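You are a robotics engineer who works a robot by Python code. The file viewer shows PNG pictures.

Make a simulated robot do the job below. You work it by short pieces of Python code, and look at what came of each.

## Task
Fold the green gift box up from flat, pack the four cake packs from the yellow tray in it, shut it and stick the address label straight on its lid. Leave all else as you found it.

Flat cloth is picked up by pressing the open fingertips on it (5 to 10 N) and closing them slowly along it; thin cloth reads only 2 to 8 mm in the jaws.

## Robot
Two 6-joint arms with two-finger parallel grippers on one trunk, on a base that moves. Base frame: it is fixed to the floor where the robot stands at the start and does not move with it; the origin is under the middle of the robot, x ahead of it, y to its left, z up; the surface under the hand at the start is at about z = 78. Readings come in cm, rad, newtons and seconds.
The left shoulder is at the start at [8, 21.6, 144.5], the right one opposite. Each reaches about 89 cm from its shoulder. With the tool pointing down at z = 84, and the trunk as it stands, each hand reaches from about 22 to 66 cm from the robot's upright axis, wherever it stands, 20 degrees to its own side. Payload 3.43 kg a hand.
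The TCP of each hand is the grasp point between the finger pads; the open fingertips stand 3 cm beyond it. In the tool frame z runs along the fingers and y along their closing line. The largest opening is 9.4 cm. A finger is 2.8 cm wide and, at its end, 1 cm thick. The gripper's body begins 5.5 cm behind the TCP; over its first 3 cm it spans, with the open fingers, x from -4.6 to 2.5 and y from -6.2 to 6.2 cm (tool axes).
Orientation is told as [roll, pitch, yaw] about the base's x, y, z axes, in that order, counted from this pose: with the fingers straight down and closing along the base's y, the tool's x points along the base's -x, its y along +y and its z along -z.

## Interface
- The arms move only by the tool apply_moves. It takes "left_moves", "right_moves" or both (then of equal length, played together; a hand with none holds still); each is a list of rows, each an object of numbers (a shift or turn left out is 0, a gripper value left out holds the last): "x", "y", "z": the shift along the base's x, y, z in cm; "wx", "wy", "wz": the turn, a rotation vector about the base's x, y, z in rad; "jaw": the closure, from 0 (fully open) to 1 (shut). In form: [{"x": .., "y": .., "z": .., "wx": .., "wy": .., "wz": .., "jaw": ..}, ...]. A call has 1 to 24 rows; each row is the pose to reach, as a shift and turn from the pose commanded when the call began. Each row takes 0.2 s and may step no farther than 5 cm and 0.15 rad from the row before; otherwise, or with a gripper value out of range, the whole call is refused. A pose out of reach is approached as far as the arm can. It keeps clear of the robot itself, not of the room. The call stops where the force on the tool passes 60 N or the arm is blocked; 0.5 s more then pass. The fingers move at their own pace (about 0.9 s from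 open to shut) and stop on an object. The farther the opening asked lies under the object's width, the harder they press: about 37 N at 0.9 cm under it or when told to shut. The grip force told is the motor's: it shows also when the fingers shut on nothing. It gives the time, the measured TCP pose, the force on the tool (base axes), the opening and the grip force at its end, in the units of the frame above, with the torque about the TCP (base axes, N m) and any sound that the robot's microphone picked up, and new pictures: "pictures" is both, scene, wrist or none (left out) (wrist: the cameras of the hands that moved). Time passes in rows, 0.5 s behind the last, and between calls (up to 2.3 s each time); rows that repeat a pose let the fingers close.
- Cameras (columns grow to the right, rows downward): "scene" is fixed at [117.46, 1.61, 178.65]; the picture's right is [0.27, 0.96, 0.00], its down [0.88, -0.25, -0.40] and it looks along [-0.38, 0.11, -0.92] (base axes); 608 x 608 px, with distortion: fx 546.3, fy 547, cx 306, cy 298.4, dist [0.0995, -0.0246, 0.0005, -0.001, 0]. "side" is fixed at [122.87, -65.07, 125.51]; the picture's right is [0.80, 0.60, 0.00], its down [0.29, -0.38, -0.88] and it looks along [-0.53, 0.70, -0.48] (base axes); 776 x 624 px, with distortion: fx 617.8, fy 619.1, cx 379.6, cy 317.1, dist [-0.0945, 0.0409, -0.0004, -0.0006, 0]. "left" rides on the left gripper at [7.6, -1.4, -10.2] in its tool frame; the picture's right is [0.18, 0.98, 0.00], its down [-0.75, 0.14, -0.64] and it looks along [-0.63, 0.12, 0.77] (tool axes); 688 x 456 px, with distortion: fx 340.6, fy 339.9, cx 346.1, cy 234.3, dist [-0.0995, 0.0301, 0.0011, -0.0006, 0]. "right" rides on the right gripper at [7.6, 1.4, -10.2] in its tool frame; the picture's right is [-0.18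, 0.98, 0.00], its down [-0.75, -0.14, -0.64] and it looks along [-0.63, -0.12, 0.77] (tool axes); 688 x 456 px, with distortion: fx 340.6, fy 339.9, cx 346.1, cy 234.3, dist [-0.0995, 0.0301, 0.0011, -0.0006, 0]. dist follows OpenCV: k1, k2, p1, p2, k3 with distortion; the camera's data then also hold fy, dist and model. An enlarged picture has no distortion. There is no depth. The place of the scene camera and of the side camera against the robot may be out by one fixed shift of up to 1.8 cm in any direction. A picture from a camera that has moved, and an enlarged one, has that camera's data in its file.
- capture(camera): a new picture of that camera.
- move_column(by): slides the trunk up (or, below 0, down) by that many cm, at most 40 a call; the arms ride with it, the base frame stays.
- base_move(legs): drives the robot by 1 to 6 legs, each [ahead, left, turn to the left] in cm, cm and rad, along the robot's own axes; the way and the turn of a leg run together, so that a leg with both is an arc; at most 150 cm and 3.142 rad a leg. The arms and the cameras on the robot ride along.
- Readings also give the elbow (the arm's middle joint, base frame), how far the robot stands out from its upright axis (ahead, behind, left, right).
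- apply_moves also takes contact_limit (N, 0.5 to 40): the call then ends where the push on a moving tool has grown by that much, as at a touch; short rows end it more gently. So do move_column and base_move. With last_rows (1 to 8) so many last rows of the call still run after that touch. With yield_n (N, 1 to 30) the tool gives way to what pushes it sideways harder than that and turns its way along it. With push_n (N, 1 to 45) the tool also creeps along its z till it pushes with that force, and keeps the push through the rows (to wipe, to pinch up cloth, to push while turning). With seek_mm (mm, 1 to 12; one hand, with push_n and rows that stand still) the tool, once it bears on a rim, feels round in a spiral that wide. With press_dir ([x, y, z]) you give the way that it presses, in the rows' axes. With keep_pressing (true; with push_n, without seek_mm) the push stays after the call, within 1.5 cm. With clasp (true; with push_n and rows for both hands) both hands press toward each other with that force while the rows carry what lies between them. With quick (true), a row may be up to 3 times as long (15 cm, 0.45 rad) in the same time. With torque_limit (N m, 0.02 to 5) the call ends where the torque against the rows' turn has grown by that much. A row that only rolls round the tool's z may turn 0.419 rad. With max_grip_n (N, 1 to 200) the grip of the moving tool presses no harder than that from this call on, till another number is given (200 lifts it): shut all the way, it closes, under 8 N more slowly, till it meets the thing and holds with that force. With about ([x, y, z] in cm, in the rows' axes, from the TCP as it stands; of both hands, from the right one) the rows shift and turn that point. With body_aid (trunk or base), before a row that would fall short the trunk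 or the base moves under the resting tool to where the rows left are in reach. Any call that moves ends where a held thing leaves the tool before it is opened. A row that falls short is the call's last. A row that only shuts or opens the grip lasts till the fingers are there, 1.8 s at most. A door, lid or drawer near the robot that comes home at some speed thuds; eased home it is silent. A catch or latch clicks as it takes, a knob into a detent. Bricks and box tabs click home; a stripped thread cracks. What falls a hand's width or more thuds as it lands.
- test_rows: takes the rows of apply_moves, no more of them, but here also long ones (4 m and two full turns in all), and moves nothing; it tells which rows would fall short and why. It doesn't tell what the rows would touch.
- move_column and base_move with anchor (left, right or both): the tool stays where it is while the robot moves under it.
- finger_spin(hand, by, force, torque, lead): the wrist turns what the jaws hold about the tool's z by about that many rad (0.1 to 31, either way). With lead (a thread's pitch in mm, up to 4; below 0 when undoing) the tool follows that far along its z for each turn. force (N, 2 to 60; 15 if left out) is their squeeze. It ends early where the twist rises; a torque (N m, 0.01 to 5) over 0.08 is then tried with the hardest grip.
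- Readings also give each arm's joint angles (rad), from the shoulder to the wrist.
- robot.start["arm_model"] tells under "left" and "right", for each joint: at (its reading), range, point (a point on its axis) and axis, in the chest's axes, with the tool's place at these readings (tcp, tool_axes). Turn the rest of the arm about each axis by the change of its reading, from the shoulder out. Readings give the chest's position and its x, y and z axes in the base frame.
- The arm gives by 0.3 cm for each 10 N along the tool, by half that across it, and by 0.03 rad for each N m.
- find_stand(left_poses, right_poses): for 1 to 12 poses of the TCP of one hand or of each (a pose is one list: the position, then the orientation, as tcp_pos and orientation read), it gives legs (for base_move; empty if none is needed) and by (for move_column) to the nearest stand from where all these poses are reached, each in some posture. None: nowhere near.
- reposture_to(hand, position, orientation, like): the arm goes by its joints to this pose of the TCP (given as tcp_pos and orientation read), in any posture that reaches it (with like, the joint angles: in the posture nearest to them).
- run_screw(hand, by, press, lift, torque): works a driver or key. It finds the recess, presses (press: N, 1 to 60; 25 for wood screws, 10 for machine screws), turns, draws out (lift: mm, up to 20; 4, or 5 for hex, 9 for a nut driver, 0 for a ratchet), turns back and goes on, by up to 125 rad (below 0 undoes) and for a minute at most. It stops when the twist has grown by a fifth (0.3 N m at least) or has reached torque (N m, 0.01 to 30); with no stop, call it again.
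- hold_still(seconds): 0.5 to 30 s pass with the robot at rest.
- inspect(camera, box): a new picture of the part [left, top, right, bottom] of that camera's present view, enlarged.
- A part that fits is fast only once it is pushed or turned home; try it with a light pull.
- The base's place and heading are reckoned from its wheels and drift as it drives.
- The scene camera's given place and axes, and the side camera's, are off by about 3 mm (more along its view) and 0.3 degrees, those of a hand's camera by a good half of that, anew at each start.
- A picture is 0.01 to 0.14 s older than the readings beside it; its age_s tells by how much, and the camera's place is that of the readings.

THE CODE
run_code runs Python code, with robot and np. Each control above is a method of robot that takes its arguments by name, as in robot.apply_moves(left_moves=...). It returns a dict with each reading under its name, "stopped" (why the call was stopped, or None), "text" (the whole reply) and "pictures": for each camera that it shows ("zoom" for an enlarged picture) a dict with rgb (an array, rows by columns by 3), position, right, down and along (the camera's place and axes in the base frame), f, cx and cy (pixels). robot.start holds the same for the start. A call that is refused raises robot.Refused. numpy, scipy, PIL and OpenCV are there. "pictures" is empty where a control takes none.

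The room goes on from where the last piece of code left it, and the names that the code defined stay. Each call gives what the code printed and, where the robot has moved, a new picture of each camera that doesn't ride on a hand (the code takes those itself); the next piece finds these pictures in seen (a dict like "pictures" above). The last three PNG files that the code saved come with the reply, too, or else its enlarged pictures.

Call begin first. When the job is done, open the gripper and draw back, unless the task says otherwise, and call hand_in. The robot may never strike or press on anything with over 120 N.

Request:
begin()

```text
The code runs in /workdir/runs/start0.
time_s: 0.0
left_tcp_pos: [50.23, 24.47, 99.85]
left_orientation: [0.0, -0.005, 0.001]
left_contact_force: [-0.3, 0.3, 0.6]
left_moment: [-0.03, 0.0, 0.01]
left_opening: 9.39
left_grip_force: 0.0
left_joint angles: [0.068, 0.234, 0.0, 1.78, 0.0, -2.011, -0.068]
left_elbow: [20.22, 22.38, 109.84]
right_tcp_pos: [59.69, -22.71, 101.43]
right_orientation: [-0.001, 0.001, 0.0]
right_contact_force: [-0.8, 0.3, 0.2]
right_moment: [0.03, -0.02, 0.04]
right_opening: 9.39
right_grip_force: 0.0
right_joint angles: [0.021, 0.499, 0.0, 1.426, 0.0, -1.925, -0.023]
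right_elbow: [28.62, -22.28, 114.32]
trunk travel left (down, up): [-77.7, 6.3]
robot x, y, heading: [0.23, -0.17, -0.001]
stands out: [64.3, 33.2, 30.6, 30.4]
chest position: [0.04, -0.04, 144.55]
chest axes: [[1.0, 0.0, -0.0003], [0.0, 1.0, 0.0], [0.0003, 0.0, 1.0]]
at 0 s; pictures: scene, side
```

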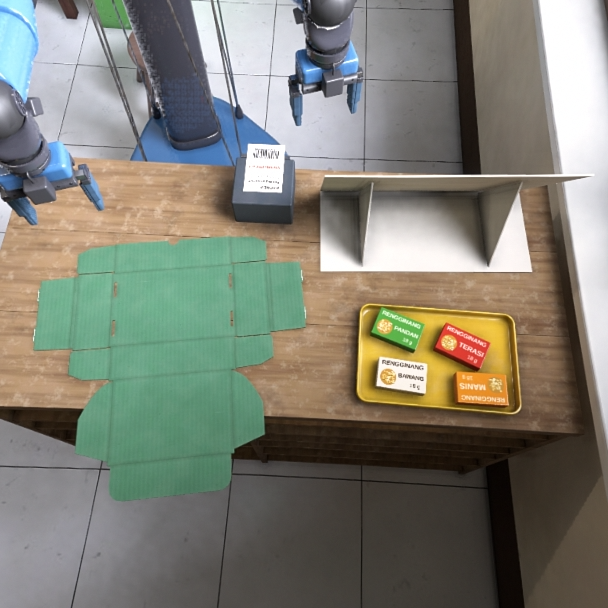

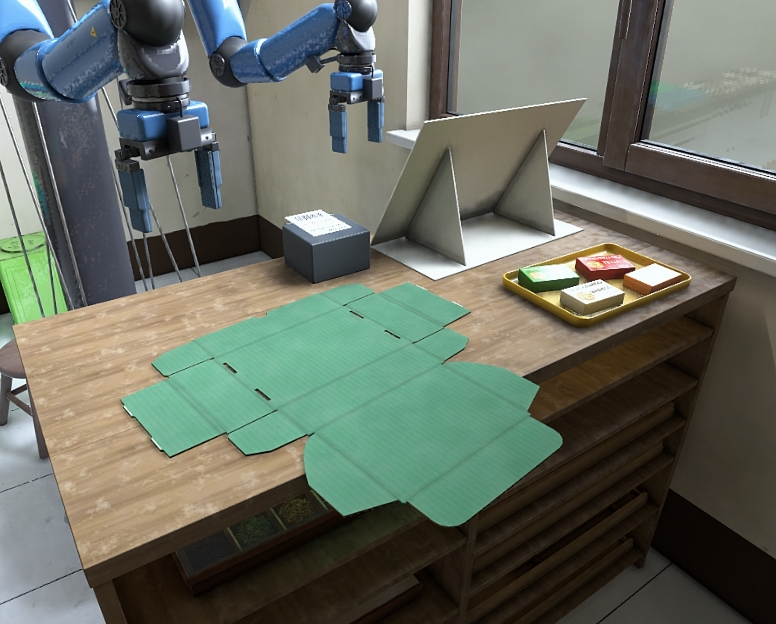

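```python
from PIL import Image
import cv2, json
def save(p,name):
    Image.fromarray(np.asarray(p['rgb']).astype(np.uint8)).save(name)
print(robot.start.keys())
print(json.dumps(robot.start['arm_model'],default=str)[:3000])
for k,v in robot.start['pictures'].items():
    print(k,{a:b for a,b in v.items() if a!='rgb'})
r=robot.capture(camera='left'); print(r.keys()); save(r['pictures']['left'],'l.png')
print({a:b for a,b in r['pictures']['left'].items() if a!='rgb'})
r=robot.capture(camera='right'); save(r['pictures']['right'],'r.png')
r=robot.inspect(camera='scene',box=[20,215,320,515]); save(r['pictures']['zoom'],'z.png')
print({a:b for a,b in r['pictures']['zoom'].items() if a!='rgb'}, r['pictures']['zoom']['rgb'].shape)
```

```text
dict_keys(['stopped', 'text', 'time_s', 'left_tcp_pos', 'left_orientation', 'left_contact_force', 'left_moment', 'left_opening', 'left_grip_force', 'left_joint angles', 'left_elbow', 'right_tcp_pos', 'right_orientation', 'right_contact_force', 'right_moment', 'right_opening', 'right_grip_force', 'right_joint angles', 'right_elbow', 'trunk travel left (down, up)', 'robot x, y, heading', 'stands out', 'chest position', 'chest axes', 'pictures', 'arm_model'])
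{"left": {"at": [0.06807, 0.23353, 0.0, 1.77954, 0.0, -2.0101, -0.06807], "range": [[-1.8675, 1.8675], [-1.15192, 2.16421], [0.0, 0.0], [0.03491, 2.56563], [-2.86234, 2.86234], [-2.00713, 2.00713], [-3.00197, 3.00197]], "point": [[7.96, 21.56, 10.21], [7.96, 21.56, 0.02], [10.47, 21.73, -10.55], [19.93, 22.38, -34.38], [30.67, 23.11, -33.37], [50.14, 24.44, -24.12], [50.16, 24.44, -31.12]], "axis": [[-0.0003, 0.0, 1.0], [0.0681, -0.9977, 0.0], [0.0, 0.0, 0.0], [0.0681, -0.9977, 0.0], [-0.9016, -0.0615, -0.4282], [0.0681, -0.9977, 0.0], [-0.0032, -0.0003, 1.0]], "slides": [false, false, false, false, false, false, false], "tcp": [50.21, 24.44, -44.62], "tool_axes": [[-1.0, 0.0, -0.0032], [0.0, 1.0, 0.0003], [0.0032, 0.0003, -1.0]]}, "right": {"at": [0.02147, 0.49899, 0.0, 1.42541, -0.00035, -1.9244, -0.02234], "range": [[-1.8675, 1.8675], [-1.15192, 2.16421], [0.0, 0.0], [0.03491, 2.56563], [-2.86234, 2.86234], [-2.00713, 2.00713], [-3.00197, 3.00197]], "point": [[7.96, -21.56, 10.21], [7.96, -21.56, 0.02], [13.17, -21.68, -9.52], [28.56, -22.01, -30.03], [39.37, -22.24, -29.98], [59.62, -22.68, -22.49], [59.62, -22.68, -29.49]], "axis": [[0.0003, 0.0, -1.0], [-0.0215, -0.9998, 0.0], [0.0, 0.0, 0.0], [-0.0215, -0.9998, 0.0], [0.9378, -0.0202, 0.3465], [-0.0217, -0.9998, 0.0003], [0.0002, -0.0003, -1.0]], "slides": [false, false, false, false, false, false, false], "tcp": [59.63, -22.68, -42.99], "tool_axes": [[-1.0, -0.0007, -0.0002], [-0.0007, 1.0, -0.0003], [0.0002, -0.0003, -1.0]]}}
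scene {'position': array([117.46,   1.61, 178.65]), 'right': array([0.272 , 0.9623, 0.    ]), 'down': array([ 0.8832, -0.2497, -0.3969]), 'along': array([-0.382 ,  0.108 , -0.9178]), 'f': 546.3, 'cx': 306.0, 'cy': 298.4, 'fy': 547.0, 'dist': array([ 0.0995, -0.0246,  0.0005, -0.001 ,  0.    ]), 'model': 'radial', 'age_s': 0.055}
right {'position': array([ 52.15, -21.15, 111.8 ]), 'right': array([ 1.833e-01,  9.830e-01, -8.000e-04]), 'down': array([ 0.7539, -0.1401,  0.6419]), 'along': array([ 0.6308, -0.1183, -0.7668]), 'f': 340.6, 'cx': 346.1, 'cy': 234.3, 'fy': 339.9, 'dist': array([-0.0995,  0.0301,  0.0011, -0.0006,  0.    ]), 'model': 'radial', 'age_s': 0.03}
left {'position': array([ 42.54,  22.98, 110.09]), 'right': array([-1.845e-01,  9.828e-01,  8.000e-04]), 'down': array([0.7516, 0.1405, 0.6445]), 'along': array([ 0.6333,  0.1196, -0.7646]), 'f': 340.6, 'cx': 346.1, 'cy': 234.3, 'fy': 339.9, 'dist': array([-0.0995,  0.0301,  0.0011, -0.0006,  0.    ]), 'model': 'radial', 'age_s': 0.016}
side {'position': array([122.87, -65.07, 125.51]), 'right': array([0.7979, 0.6027, 0.    ]), 'down': array([ 0.2899, -0.3838, -0.8767]), 'along': array([-0.5284,  0.6996, -0.481 ]), 'f': 617.8, 'cx': 379.6, 'cy': 317.1, 'fy': 619.1, 'dist': array([-0.0945,  0.0409, -0.0004, -0.0006,  0.    ]), 'model': 'radial', 'age_s': 0.062}
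dict_keys(['stopped', 'text', 'taken', 'pictures'])
{'position': array([ 42.54,  22.98, 110.09]), 'right': array([-1.845e-01,  9.828e-01,  8.000e-04]), 'down': array([0.7516, 0.1405, 0.6445]), 'along': array([ 0.6333,  0.1196, -0.7646]), 'f': 340.6, 'cx': 346.1, 'cy': 234.3, 'fy': 339.9, 'dist': array([-0.0995,  0.0301,  0.0011, -0.0006,  0.    ]), 'model': 'radial', 'age_s': 0.016}
{'position': array([117.46,   1.61, 178.65]), 'right': array([0.272 , 0.9623, 0.    ]), 'down': array([ 0.8832, -0.2497, -0.3969]), 'along': array([-0.382 ,  0.108 , -0.9178]), 'f': 1121.2, 'cx': 575.3, 'cy': 170.5, 'age_s': 0.055} (608, 608, 3)
at 0 s; pictures: l.png, r.png, z.png
```

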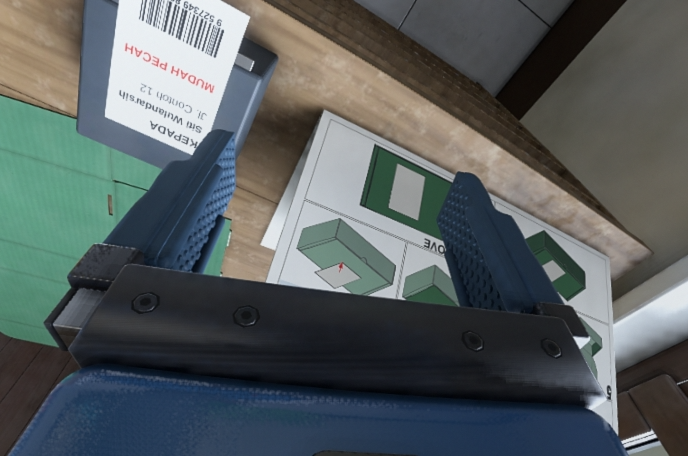

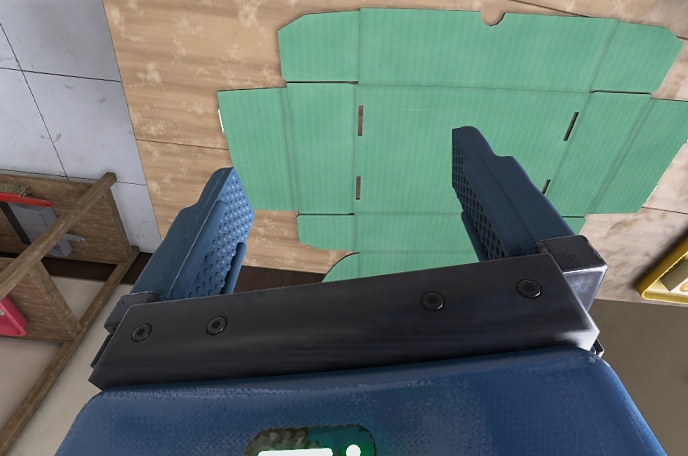

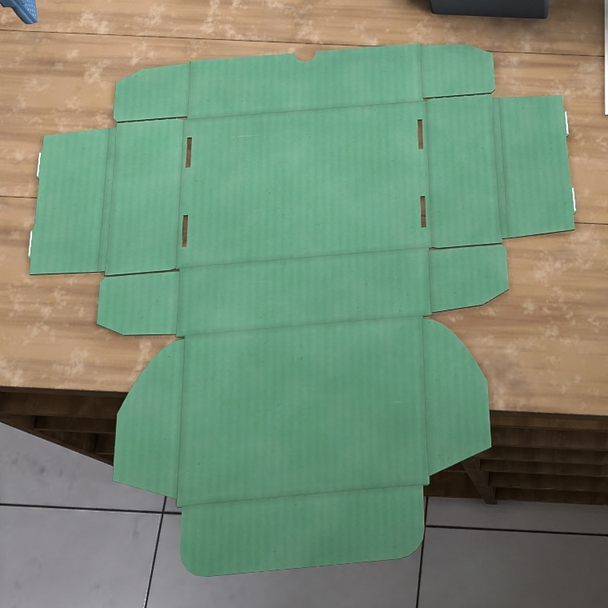

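```python
from scipy.spatial.transform import Rotation as Rot
np.set_printoptions(precision=2,suppress=True,linewidth=160)
def Kd(p):
    K=np.array([[p['f'],0,p['cx']],[0,p.get('fy',p['f']),p['cy']],[0,0,1.]])
    d=np.array(p.get('dist',np.zeros(5)),float)
    return K,d
def Rc(p): return np.array([p['right'],p['down'],p['along']],float)
def ray(p,uv):
    K,d=Kd(p)
    n=cv2.undistortPointsIter(np.array(uv,float).reshape(-1,1,2),K,d,None,None,(cv2.TERM_CRITERIA_COUNT|cv2.TERM_CRITERIA_EPS,50,1e-9)).reshape(-1,2)
    v=np.c_[n,np.ones(len(n))]@Rc(p)
    return v/np.linalg.norm(v,axis=1,keepdims=True)
def onz(p,uv,z):
    v=ray(p,uv); o=np.array(p['position'],float)
    t=(z-o[2])/v[:,2]
    return o+v*t[:,None]
def proj(p,P):
    K,d=Kd(p); P=np.array(P,float).reshape(-1,3)
    c=(P-np.array(p['position']))@Rc(p).T
    uv,_=cv2.projectPoints(c,np.zeros(3),np.zeros(3),K,d)
    return uv.reshape(-1,2)
def tri(*obs):
    A=np.zeros((3,3));b=np.zeros(3);L=[]
    for p,uv in obs:
        v=ray(p,uv)[0];o=np.array(p['position'],float);M=np.eye(3)-np.outer(v,v);A+=M;b+=M@o;L.append((M,o))
    X=np.linalg.solve(A,b)
    return X,max(np.linalg.norm(M@(X-o)) for M,o in L)
S0=robot.start['pictures']
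sc,sd=S0['scene'],S0['side']
for n,a,b in [('table corner far left',(584,432),(735,277)),('board top R',(592,176),(586,98)),('board top L',(325,175),(425,121)),('board foot',(321,271),(436,280)),('board foot2',(531,271),(582,230)),
 ('side flap -y a',(40,280),(121,399)),('side flap -y b',(34,350),(169,457)),('side flap +y a',(301,263),(408,283)),('b',(305,327),(470,312)),('label a',(248,144),(285,217)),('label b',(285,146),(321,209)),('label c',(282,192),(350,227)),('label d',(243,191),(315,236)),('printer',(234,204),(313,245)),('printer2',(292,206),(371,232))]:
    print(n,*tri((sc,a),(sd,b)))
```

```text
table corner far left [114.25  53.25  79.3 ] 0.44756302072636706
board top R [ 79.79  58.62 106.13] 0.3316624273700449
board top L [ 67.98  18.99 106.2 ] 0.3954394924290768
board foot [71.9  17.91 79.88] 0.4830644659215773
board foot2 [83.11 57.99 79.61] 0.40268276307592266
side flap -y a [ 58.97 -35.33  79.89] 0.5332123457188457
side flap -y b [ 72.77 -37.95  79.53] 0.2855984903759534
side flap +y a [68.65 14.5  79.55] 0.2328433814028232
b [82.39 11.54 79.68] 0.3898534293859998
label a [43.56 10.46 87.42] 0.4324439104586477
label b [46.08 17.6  87.48] 0.3988368027026611
label c [56.19 14.15 87.07] 0.2508472832271087
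label d [54.28  6.84 87.32] 0.44896849655672694
printer [56.23  4.4  86.85] 0.2760593172017713
printer2 [59.8  15.32 86.69] 0.4206640814075171
at 0 s; pictures: none, as the robot has not moved
```

```python
R0=np.diag([-1.,1,-1])
def o2R(o): return Rot.from_euler('xyz',o).as_matrix()@R0
def R2o(R): return Rot.from_matrix(R@R0).as_euler('xyz')
ST={}
def upd(r):
    for k,v in r.items():
        if k not in('pictures','text'): ST[k]=v
    return r
upd(robot.start)
def pose(h): return np.array(ST[h+'_tcp_pos'],float),o2R(ST[h+'_orientation'])
def brief(r=None):
    s=f"t={ST['time_s']} stop={ST.get('stopped')}"
    for h in('left','right'):
        s+=f"\n {h}: p={ST[h+'_tcp_pos']} o={ST[h+'_orientation']} F={ST[h+'_contact_force']} M={ST[h+'_moment']} open={ST[h+'_opening']} g={ST[h+'_grip_force']}"
    if r is not None:
        for l in r['text'].split('\n'):
            if not any(l.startswith(x) for x in('left_','right_','time_s','trunk travel','robot x','stands out','chest ')): s+='\n # '+l
    print(s)
def interp(p0,R0_,p1,R1,step=4.0,astep=0.13,n=None):
    rv=Rot.from_matrix(R1@R0_.T).as_rotvec()
    if n is None: n=int(max(1,np.ceil(np.linalg.norm(p1-p0)/step),np.ceil(np.linalg.norm(rv)/astep)))
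    return [(p0+(p1-p0)*(i/n),Rot.from_rotvec(rv*i/n).as_matrix()@R0_) for i in range(1,n+1)]
def mkrows(base,poses,jaw=None):
    p0,Rb=base;rows=[]
    for i,(p,R) in enumerate(poses):
        d=p-p0;w=Rot.from_matrix(R@Rb.T).as_rotvec()
        row=dict(x=float(d[0]),y=float(d[1]),z=float(d[2]),wx=float(w[0]),wy=float(w[1]),wz=float(w[2]))
        if jaw is not None: row['jaw']=float(jaw[i] if hasattr(jaw,'__len__') else jaw)
        rows.append(row)
    return rows
P=np.array([40,46,108.]);R=o2R([0,-0.6,-0.45])
t=robot.test_rows(left_moves=mkrows(pose('left'),interp(*pose('left'),P,R)))
print(t['text'])
r=upd(robot.apply_moves(left_moves=mkrows(pose('left'),interp(*pose('left'),P,R)),pictures='wrist'))
print(r['text'])
save(r['pictures']['left'],'l.png')
```

```text
every row is in reach
time_s: 2.0
left_tcp_pos: [39.74, 46.26, 108.23]
left_orientation: [0.005, -0.599, -0.45]
left_contact_force: [0.1, 0.1, 0.2]
left_moment: [-0.02, 0.02, -0.01]
left_opening: 9.39
left_grip_force: 0.0
left_joint angles: [0.949, 0.141, 0.0, 2.07, 0.654, -1.997, -1.054]
left_elbow: [13.13, 28.46, 109.25]
right_tcp_pos: [59.72, -22.73, 101.39]
right_orientation: [-0.001, 0.001, 0.0]
right_contact_force: [-0.1, -0.5, -0.2]
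right_moment: [-0.03, 0.02, 0.01]
right_opening: 9.39
right_grip_force: 0.1
right_joint angles: [0.021, 0.499, 0.0, 1.422, 0.0, -1.923, -0.023]
right_elbow: [28.62, -22.28, 114.32]
left joints allow a turn about the tool's z of: [1.92, -4.014]
trunk travel left (down, up): [-77.7, 6.3]
robot x, y, heading: [0.23, -0.17, -0.001]
stands out: [64.3, 33.2, 57.3, 30.4]
chest position: [0.04, -0.06, 144.55]
chest axes: [[1.0, 0.0, -0.0003], [0.0, 1.0, 0.0002], [0.0003, -0.0002, 1.0]]
at 2 s; pictures: scene, side, l.png
```

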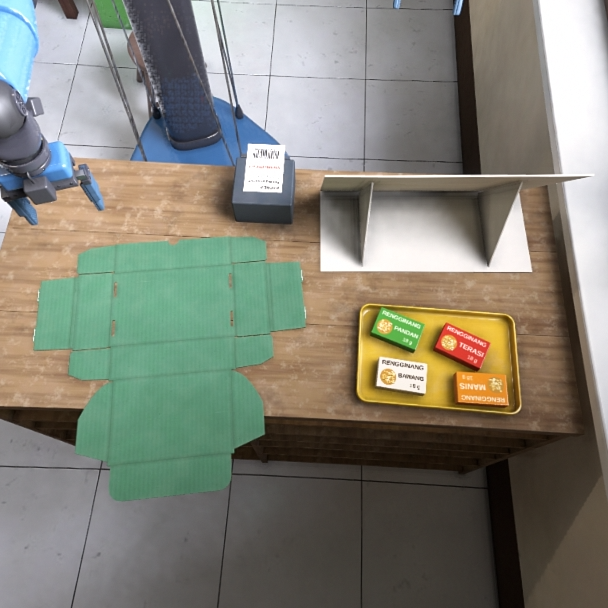

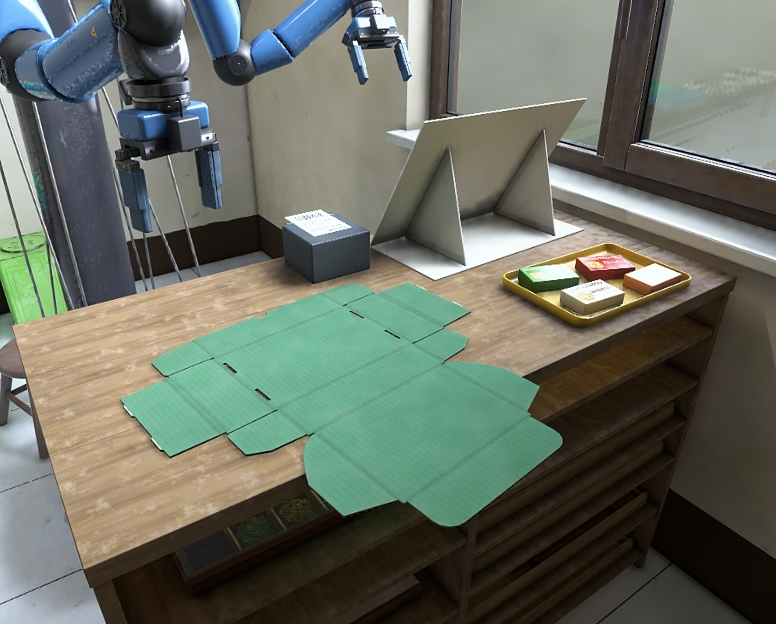

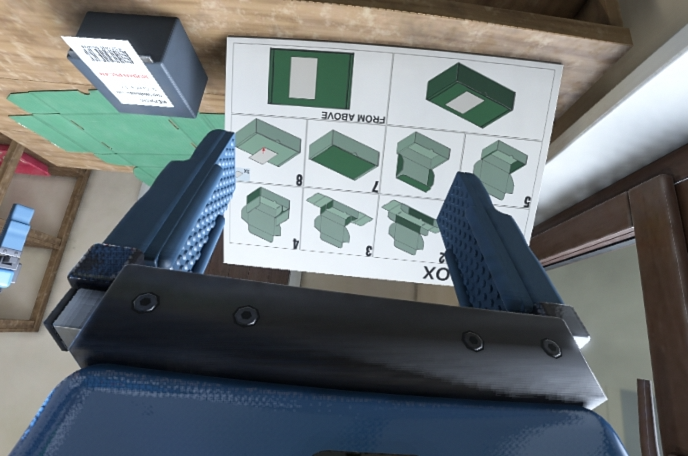

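```python
def saverot(p,name):
    Image.fromarray(np.ascontiguousarray(np.asarray(p['rgb']).astype(np.uint8)[::-1,::-1])).save(name)
P=np.array([46,46,113.]);R=o2R([0,-0.85,-0.42])
r=upd(robot.apply_moves(left_moves=mkrows(pose('left'),interp(*pose('left'),P,R)),pictures='wrist'))
brief(r)
saverot(r['pictures']['left'],'l.png')
```

```text
t=3.0 stop=None
 left: p=[46.2, 45.88, 112.74] o=[-0.011, -0.848, -0.418] F=[-0.4, 0.6, 0.2] M=[-0.01, 0.02, -0.01] open=9.39 g=0.0
 right: p=[59.7, -22.72, 101.4] o=[-0.001, 0.001, 0.0] F=[0.1, 1.2, -0.5] M=[0.02, -0.01, 0.0] open=9.39 g=0.1
 # left joints allow a turn about the tool's z of: [2.094, -3.84]
at 3 s; pictures: scene, side, l.png
```

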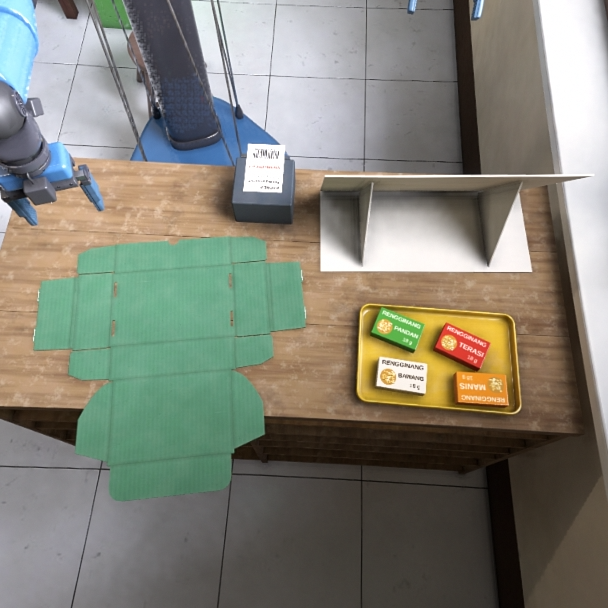

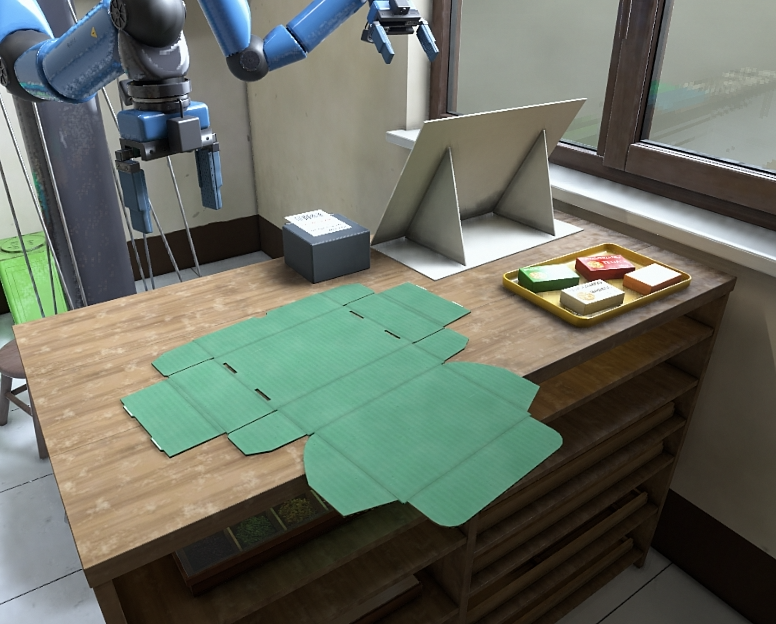

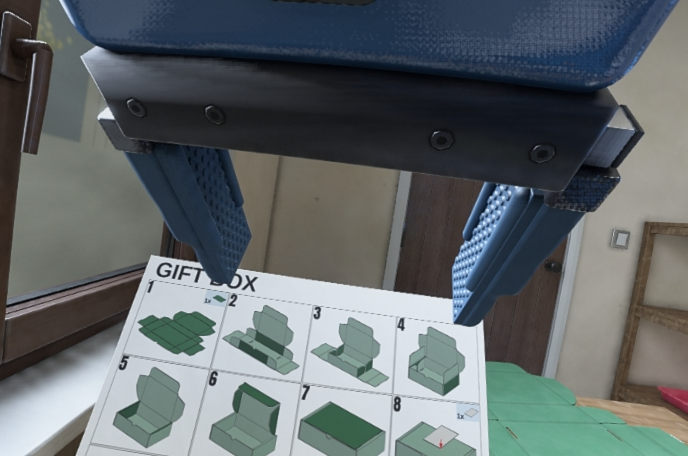

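```python
def box_rot(b): return [688-b[2],456-b[3],688-b[0],456-b[1]]
for i,b in enumerate([[125,270,315,400],[295,290,485,420],[100,330,310,456]]):
    r=robot.inspect(camera='left',box=box_rot(b)); saverot(r['pictures']['zoom'],f'z{i}.png')
```

```text
at 3 s; pictures: z0.png, z1.png, z2.png
```

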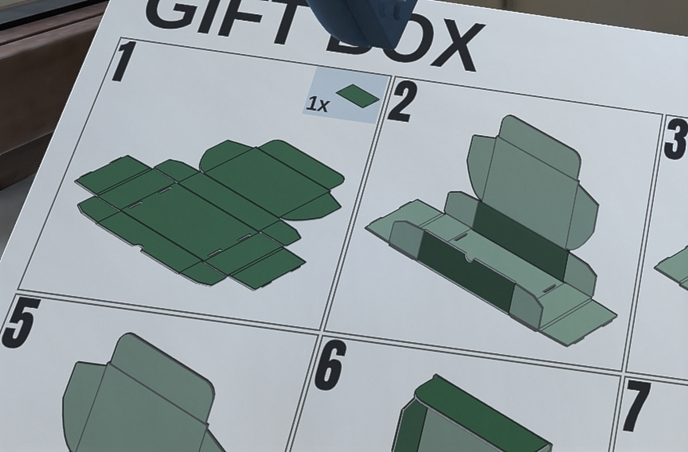

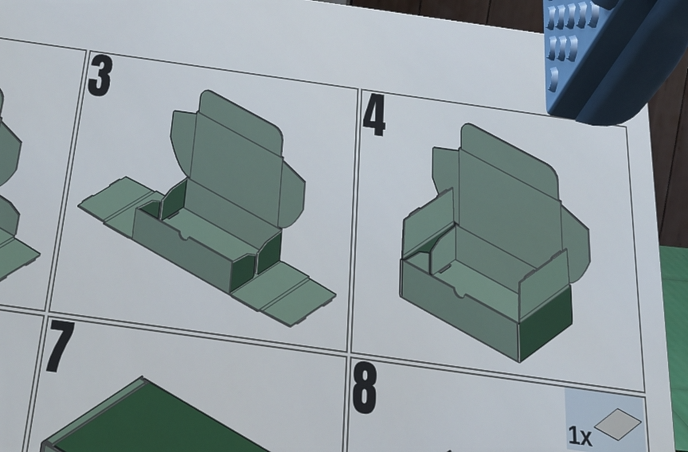

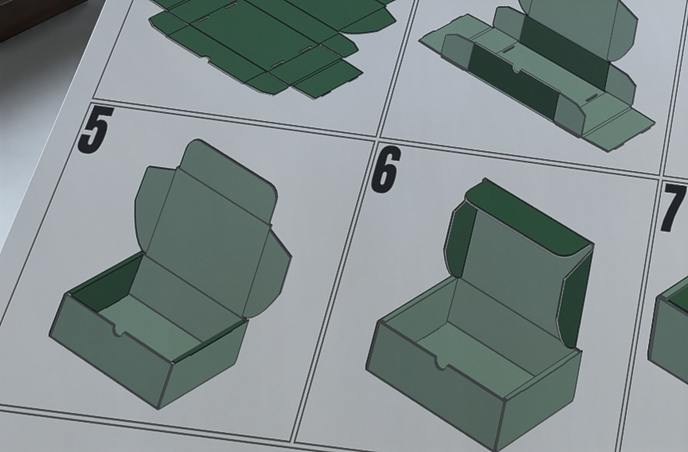

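```python
P=np.array([46,44,106.]);R=o2R([0,-0.6,-0.42])
r=upd(robot.apply_moves(left_moves=mkrows(pose('left'),interp(*pose('left'),P,R)),pictures='wrist'))
brief(r)
saverot(r['pictures']['left'],'l.png')
r=robot.inspect(camera='left',box=[170,0,420,170]); saverot(r['pictures']['zoom'],f'z0.png')
r=robot.inspect(camera='left',box=[360,0,610,170]); saverot(r['pictures']['zoom'],f'z1.png')
```

```text
t=3.9 stop=None
 left: p=[46.03, 43.72, 106.14] o=[0.007, -0.602, -0.421] F=[-0.3, -0.3, 0.3] M=[0.04, 0.01, 0.0] open=9.39 g=0.1
 right: p=[59.65, -22.66, 101.47] o=[-0.001, 0.001, 0.0] F=[-0.1, -0.7, 0.3] M=[0.01, 0.03, -0.04] open=9.39 g=0.0
 # left joints allow a turn about the tool's z of: [1.92, -3.84]
at 4 s; pictures: scene, side, l.png, z0.png, z1.png
```

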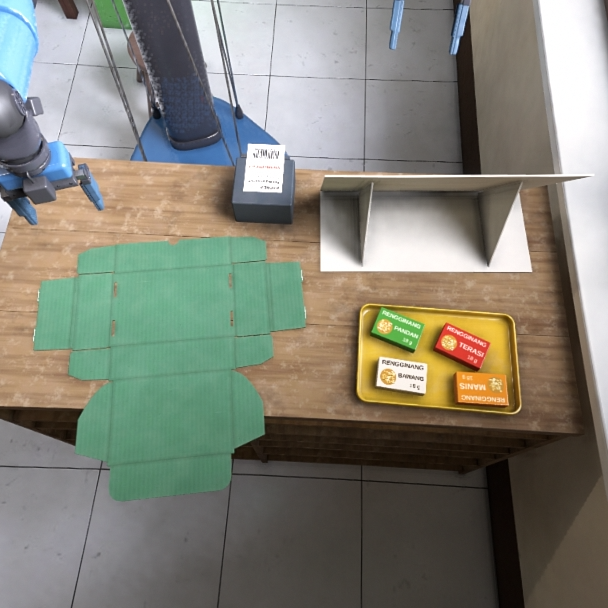

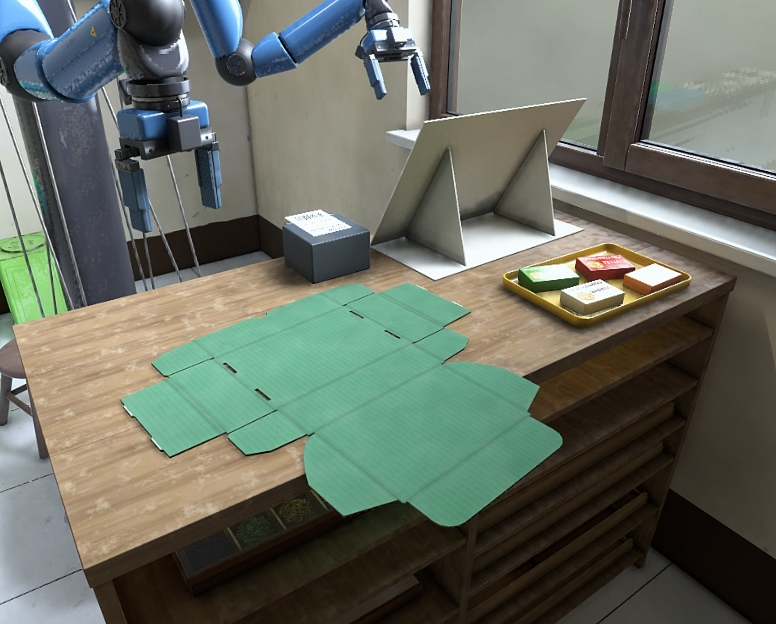

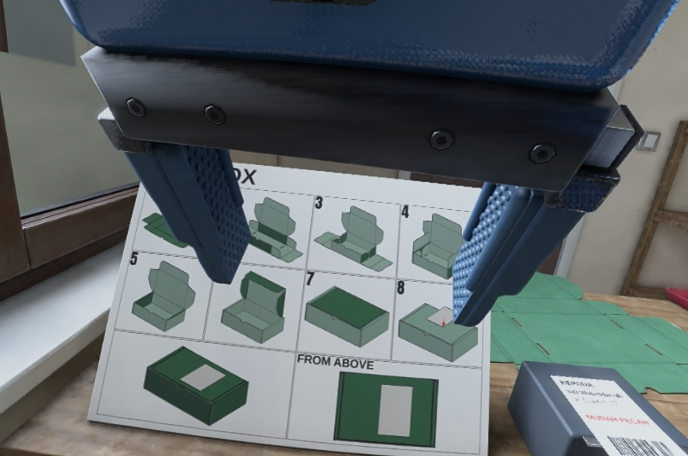

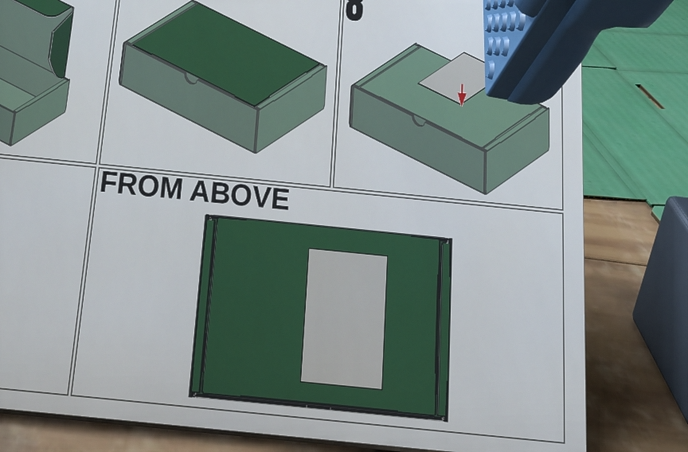

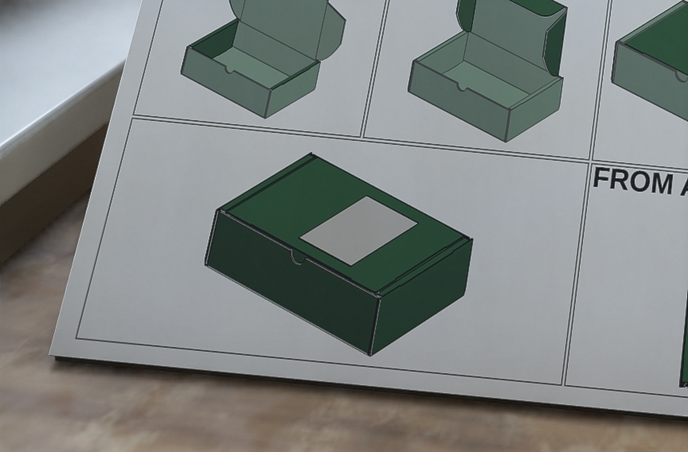

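```python
BOARD=r['pictures']['zoom']
r=robot.inspect(camera='left',box=[235,5,365,105]); saverot(r['pictures']['zoom'],f'board_above.png'); BOARD_ABOVE=r['pictures']['zoom']
r=robot.inspect(camera='side',box=[105,335,325,480]); save(r['pictures']['zoom'],f'z0.png')
r=robot.inspect(camera='side',box=[280,265,500,410]); save(r['pictures']['zoom'],f'z1.png')
```

```text
at 4 s; pictures: board_above.png, z0.png, z1.png
```

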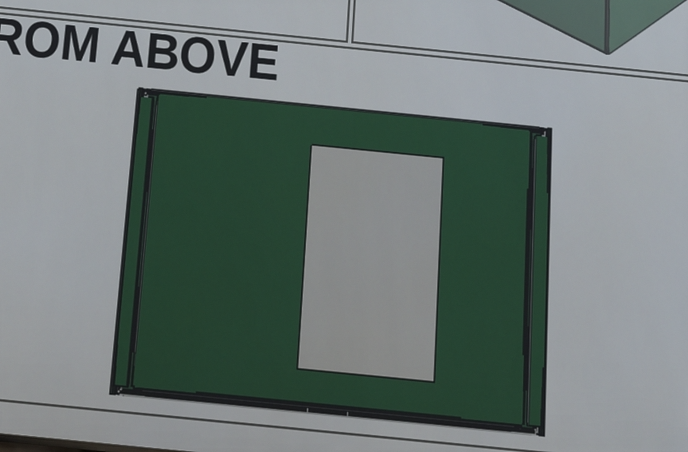

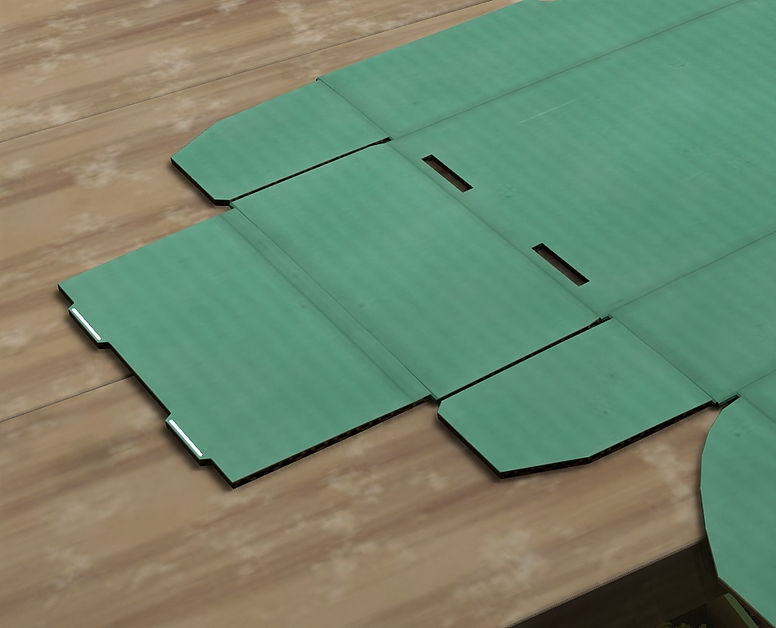

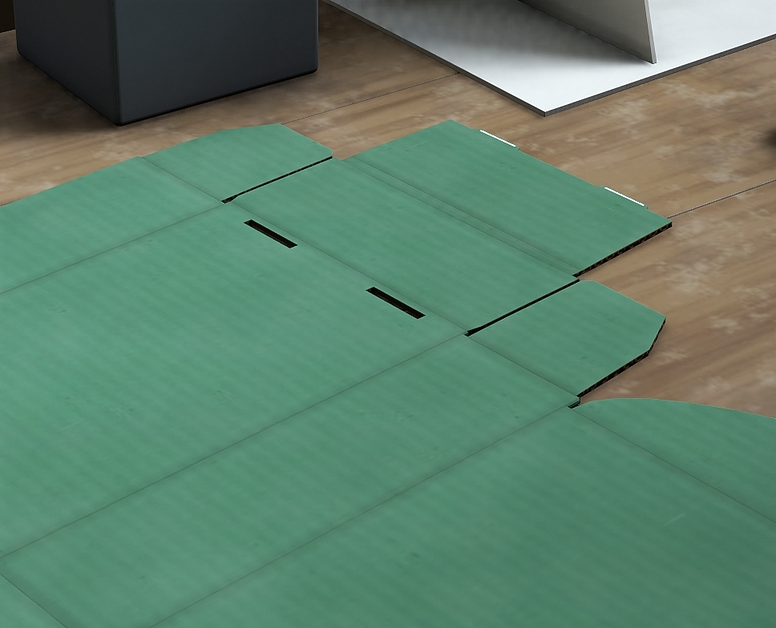

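```python
def go(h,P,R,jaw=None,pictures=None,step=4.0,astep=0.13,**kw):
    ps=interp(*pose(h),np.array(P,float),R,step,astep)
    a={h+'_moves':mkrows(pose(h),ps,jaw)}
    if pictures: a['pictures']=pictures
    return upd(robot.apply_moves(**a,**kw))
def cap(c): return robot.capture(camera=c)['pictures'][c]
def ortho(p,x0,x1,y0,y1,z,s=12,T=None):
    # image up = +x, image left = +y
    xs=x1-np.arange(int((x1-x0)*s))/s; ys=y1-np.arange(int((y1-y0)*s))/s
    X,Y=np.meshgrid(xs,ys,indexing='ij')
    Pw=np.c_[X.ravel(),Y.ravel(),np.full(X.size,z)]
    if T is not None: Pw=T(Pw)
    c=(Pw-np.array(p['position']))@Rc(p).T
    K,d=Kd(p); n=c[:,:2]/np.maximum(c[:,2:],1e-3); r2=(n**2).sum(1)
    f=1+d[0]*r2+d[1]*r2**2
    u=K[0,0]*(n[:,0]*f+2*d[2]*n[:,0]*n[:,1]+d[3]*(r2+2*n[:,0]**2))+K[0,2]
    v=K[1,1]*(n[:,1]*f+d[2]*(r2+2*n[:,1]**2)+2*d[3]*n[:,0]*n[:,1])+K[1,2]
    u[r2>2.5]=-10
    return cv2.remap(np.asarray(p['rgb']).astype(np.uint8),u.reshape(X.shape).astype(np.float32),v.reshape(X.shape).astype(np.float32),cv2.INTER_CUBIC)
r=go('left',[42,30,108],o2R([0,-0.3,0]))
V=[]
r=go('right',[62,-16,112],o2R([0,-0.45,0.1])); V.append(cap('right')); save(V[-1],'v0.png')
r=go('right',[60,-30,100],o2R([0,-0.35,0.1])); V.append(cap('right')); save(V[-1],'v1.png')
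r=go('right',[64,-4,102],o2R([0,-0.4,0.1])); V.append(cap('right')); save(V[-1],'v2.png')
brief(r)
```

```text
t=9.9 stop=None
 left: p=[42.47, 31.02, 107.61] o=[-0.001, -0.324, -0.034] F=[-0.2, -0.4, -0.1] M=[-0.02, 0.02, -0.02] open=9.39 g=0.0
 right: p=[63.88, -3.98, 101.86] o=[0.004, -0.393, 0.095] F=[0.3, 0.7, 0.6] M=[-0.02, -0.03, 0.01] open=9.39 g=0.1
 # right joints allow a turn about the tool's z of: [2.793, -3.142]
at 10 s; pictures: scene, side, v0.png, v1.png, v2.png
```

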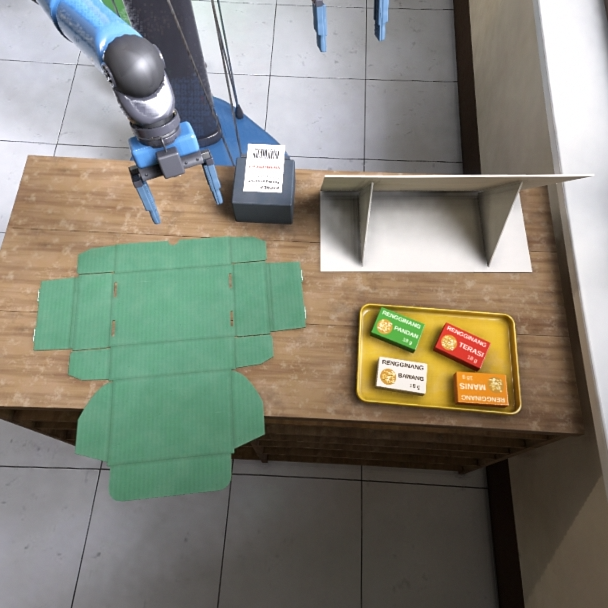

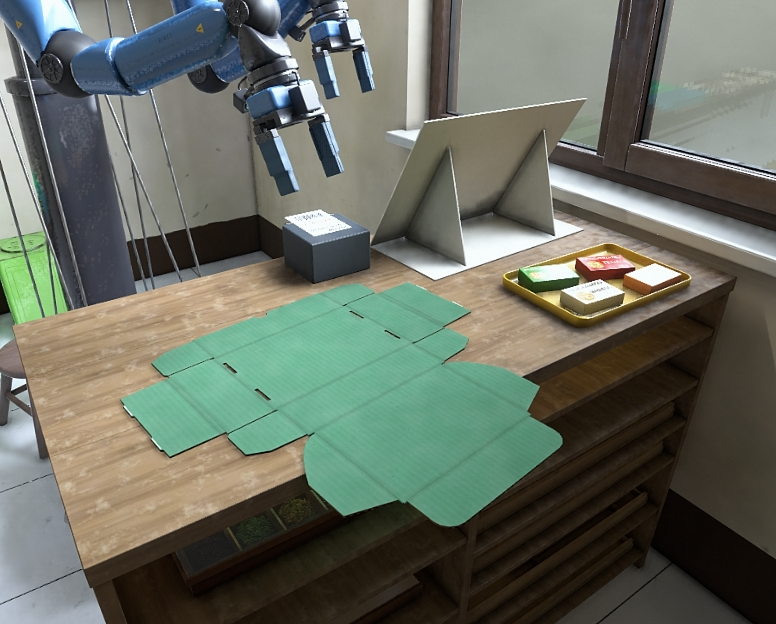

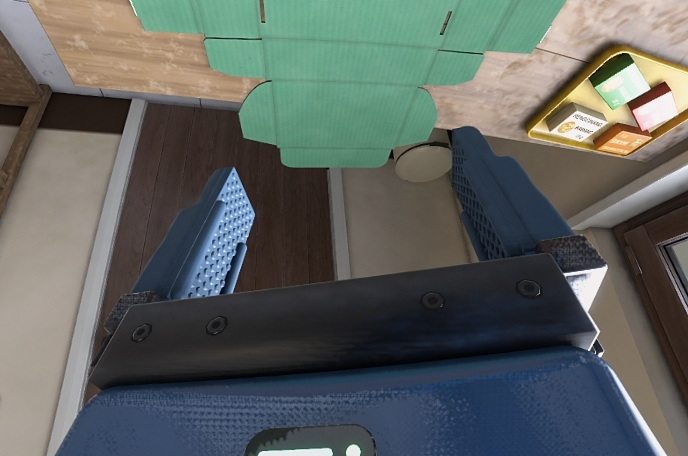

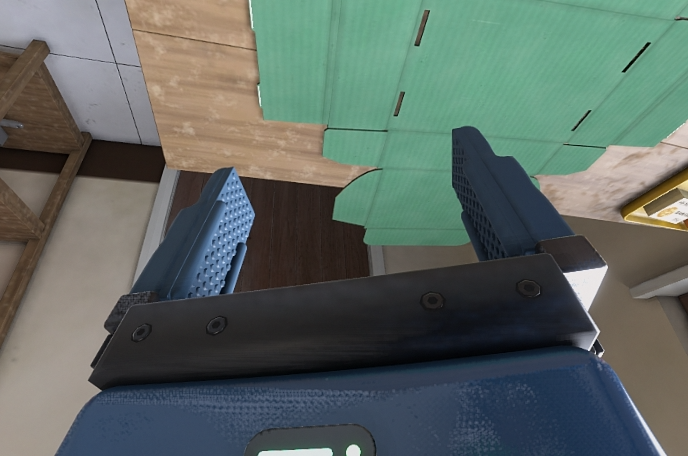

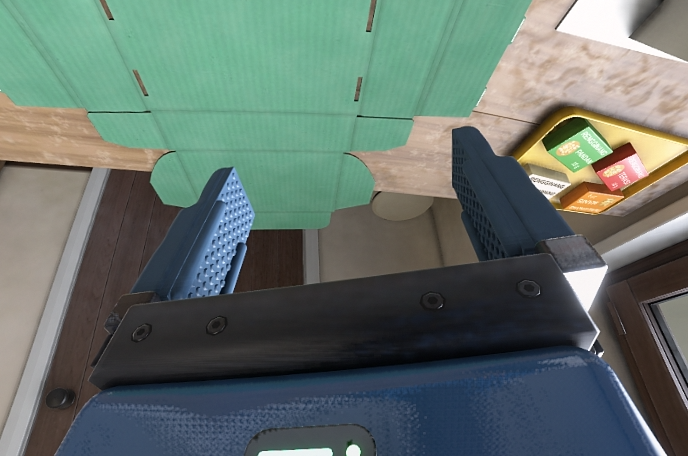

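```python
rs=S0['right']
pts={'slot R far':[(rs,(358.5,187.5)),(V[1],(399,103)),(V[2],(141,82.5)),(V[0],(263,9))],
'slot L far':[(V[1],(581,120)),(V[2],(358,89)),(V[0],(446,22))],
'slot R near':[(rs,(360.5,120.5)),(V[1],(422,28))],
'slot L near':[(rs,(571,126)),(V[1],(637,57)),(V[2],(371,14))],
'sideR far corner':[(V[1],(264,120)),(V[2],(14,106)),(V[0],(146,31))],
'sideL far corner':[(V[2],(469,117)),(V[0],(531,53))],
}
for k,o in pts.items(): print(k,*tri(*o))
z=robot.inspect(camera='scene',box=[20,215,320,515])['pictures']['zoom']
for k,a,b in [('slot R far',(184.5,231),(262,395)),('slot L far',(423,212),(392,334)),('slot R near',(188.5,152),(229.5,368)),('slot L near',(420,134),(357,314))]:
    print(k,*tri((z,a),(sd,b)))
```

```text
slot R far [ 73.09 -23.6   78.12] 0.08103474023200205
slot L far [77.14 -1.79 78.32] 0.08167664040420586
slot R near [ 65.13 -22.09  78.28] 0.06951522186902324
slot L near [69.23 -0.33 78.46] 0.08087005195644431
sideR far corner [ 73.2  -37.82  78.54] 0.14452465062434527
sideL far corner [82.57 11.29 78.58] 0.04264723038090396
slot R far [ 72.57 -23.59  79.69] 0.32866254563280606
slot L far [76.88 -1.65 79.88] 0.32885532877653834
slot R near [ 64.6  -22.05  79.77] 0.3496933502511854
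slot L near [68.97 -0.11 80.  ] 0.3912298789508413
at 10 s; pictures: 028_zoom.png
```

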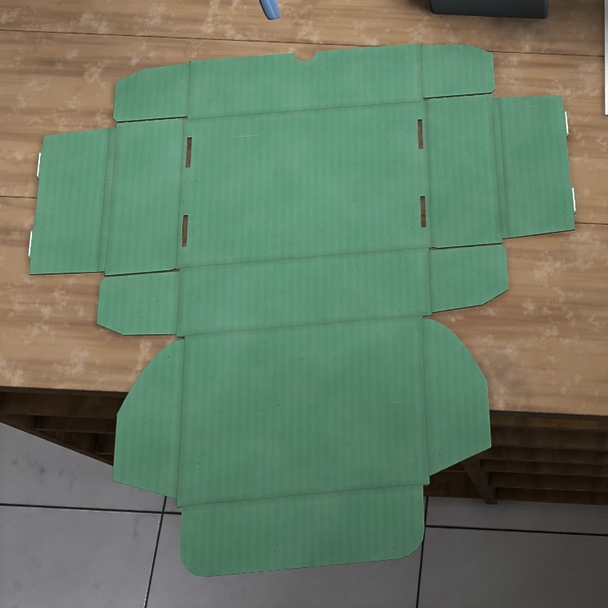

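```python
SH=np.array([0.4,-0.1,-1.53])
def fx(p):
    q=dict(p); q['position']=np.array(p['position'])+SH; return q
def zoom(c,box):
    p=robot.inspect(camera=c,box=[int(b) for b in box])['pictures']['zoom']
    return fx(p) if c in('scene','side') else p
class Fr:
    def __init__(s,x,y,a): s.o=np.array([x,y,0.]); s.a=a; s.R=Rot.from_euler('z',a).as_matrix()
    def w(s,P): return np.array(P,float)@s.R.T+s.o
    def l(s,P): return (np.array(P,float)-s.o)@s.R
B=Fr(71.15,-11.95,np.radians(-10.6))
def grid(p,F,u0,u1,v0,v1,z,s=16,g=5,name=None):
    im=ortho(p,u0,u1,v0,v1,z,s,F.w).copy()
    for u in np.arange(np.ceil(u0/g)*g,u1,g):
        y=int(round((u1-u)*s)); cv2.putText(im,f'{u:g}',(2,y+4),0,0.45,(255,255,0),1)
        for v in np.arange(np.ceil(v0/g)*g,v1,g):
            x=int(round((v1-v)*s)); cv2.drawMarker(im,(x,y),(255,0,0),cv2.MARKER_CROSS,7,1)
    for v in np.arange(np.ceil(v0/g)*g,v1,g):
        x=int(round((v1-v)*s)); cv2.putText(im,f'{v:g}',(x-8,12),0,0.45,(255,255,0),1)
    if name: Image.fromarray(im).save(name)
    return im
z=zoom('scene',[20,215,320,515])
grid(z,B,-18,38,-29,29,78.3,20,name='g0.png')
W0=Fr(0,0,0)
grid(fx(sc),W0,25,120,-55,70,78.0,8,g=10,name='g1.png');
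```

```text
at 10 s; pictures: g0.png, g1.png
```

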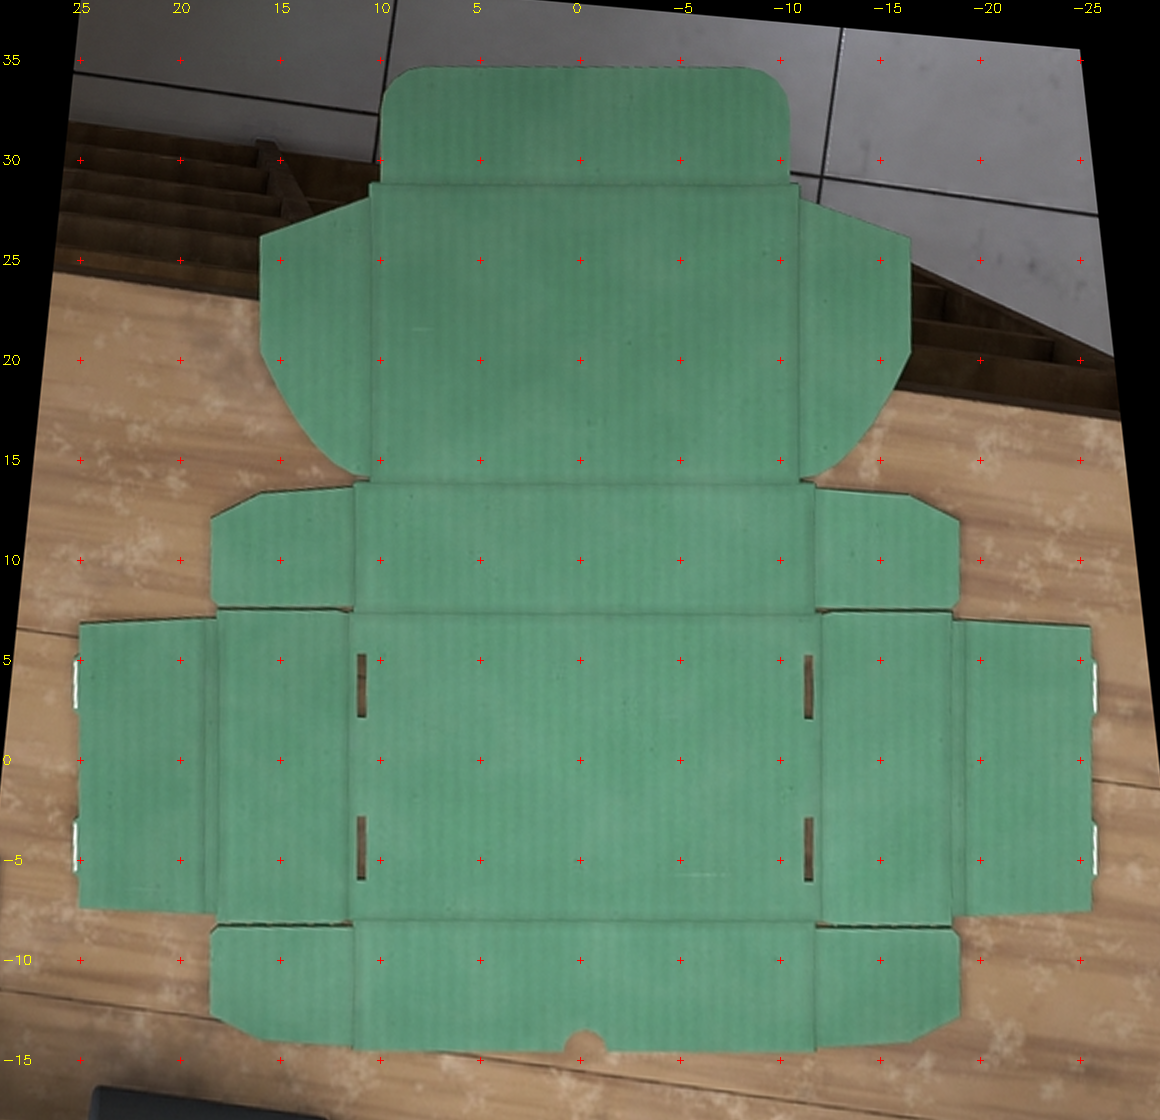

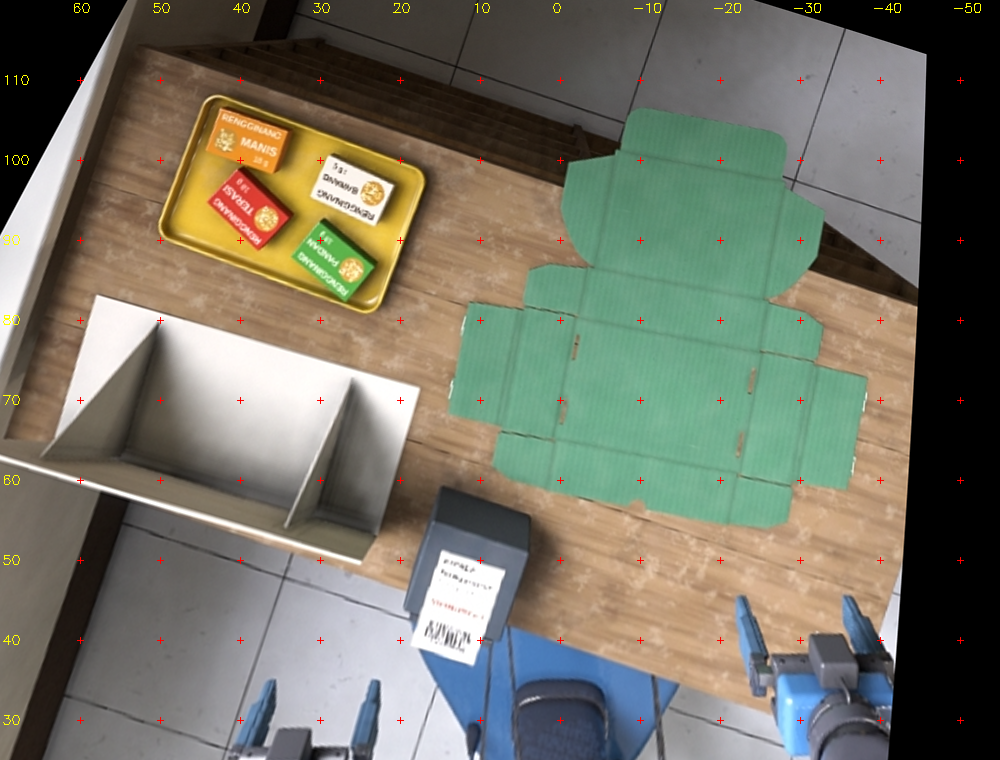

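```python
z=zoom('side',[220,40,380,210]); save(z,'z0.png'); ZG=z
z2=zoom('scene',[110,100,240,230]); save(z2,'z1.png')
sc=fx(seen['scene']); sd=fx(seen['side'])
c=onz(sc,[(28,156),(230,166),(0,252),(0,406),(584,432),(320,416)],78.0); print(c)
c2=onz(sd,[(14,323),(85,571),(735,277),(280,255)],78.0); print(c2)
print(robot.find_stand(left_poses=[[99,39,81,0,0,0]])['text'])
print(robot.find_stand(left_poses=[[87,28,81,0,-0.6,0]])['text'])
```

```text
[[ 28.12 -35.4   78.  ]
 [ 41.72   5.75  78.  ]
 [ 50.33 -42.73  78.  ]
 [ 81.81 -44.57  78.  ]
 [114.21  53.    78.  ]
 [ 99.47   9.34  78.  ]]
[[ 28.31 -34.31  78.  ]
 [ 80.21 -52.23  78.  ]
 [115.14  52.58  78.  ]
 [ 42.9    9.84  78.  ]]
legs: None
by: None
legs: [[7.5, 0.0, 0.0], [0.0, 0.0, -0.524]]
by: -30.0
at 10 s; pictures: scene, side, z0.png, z1.png
```

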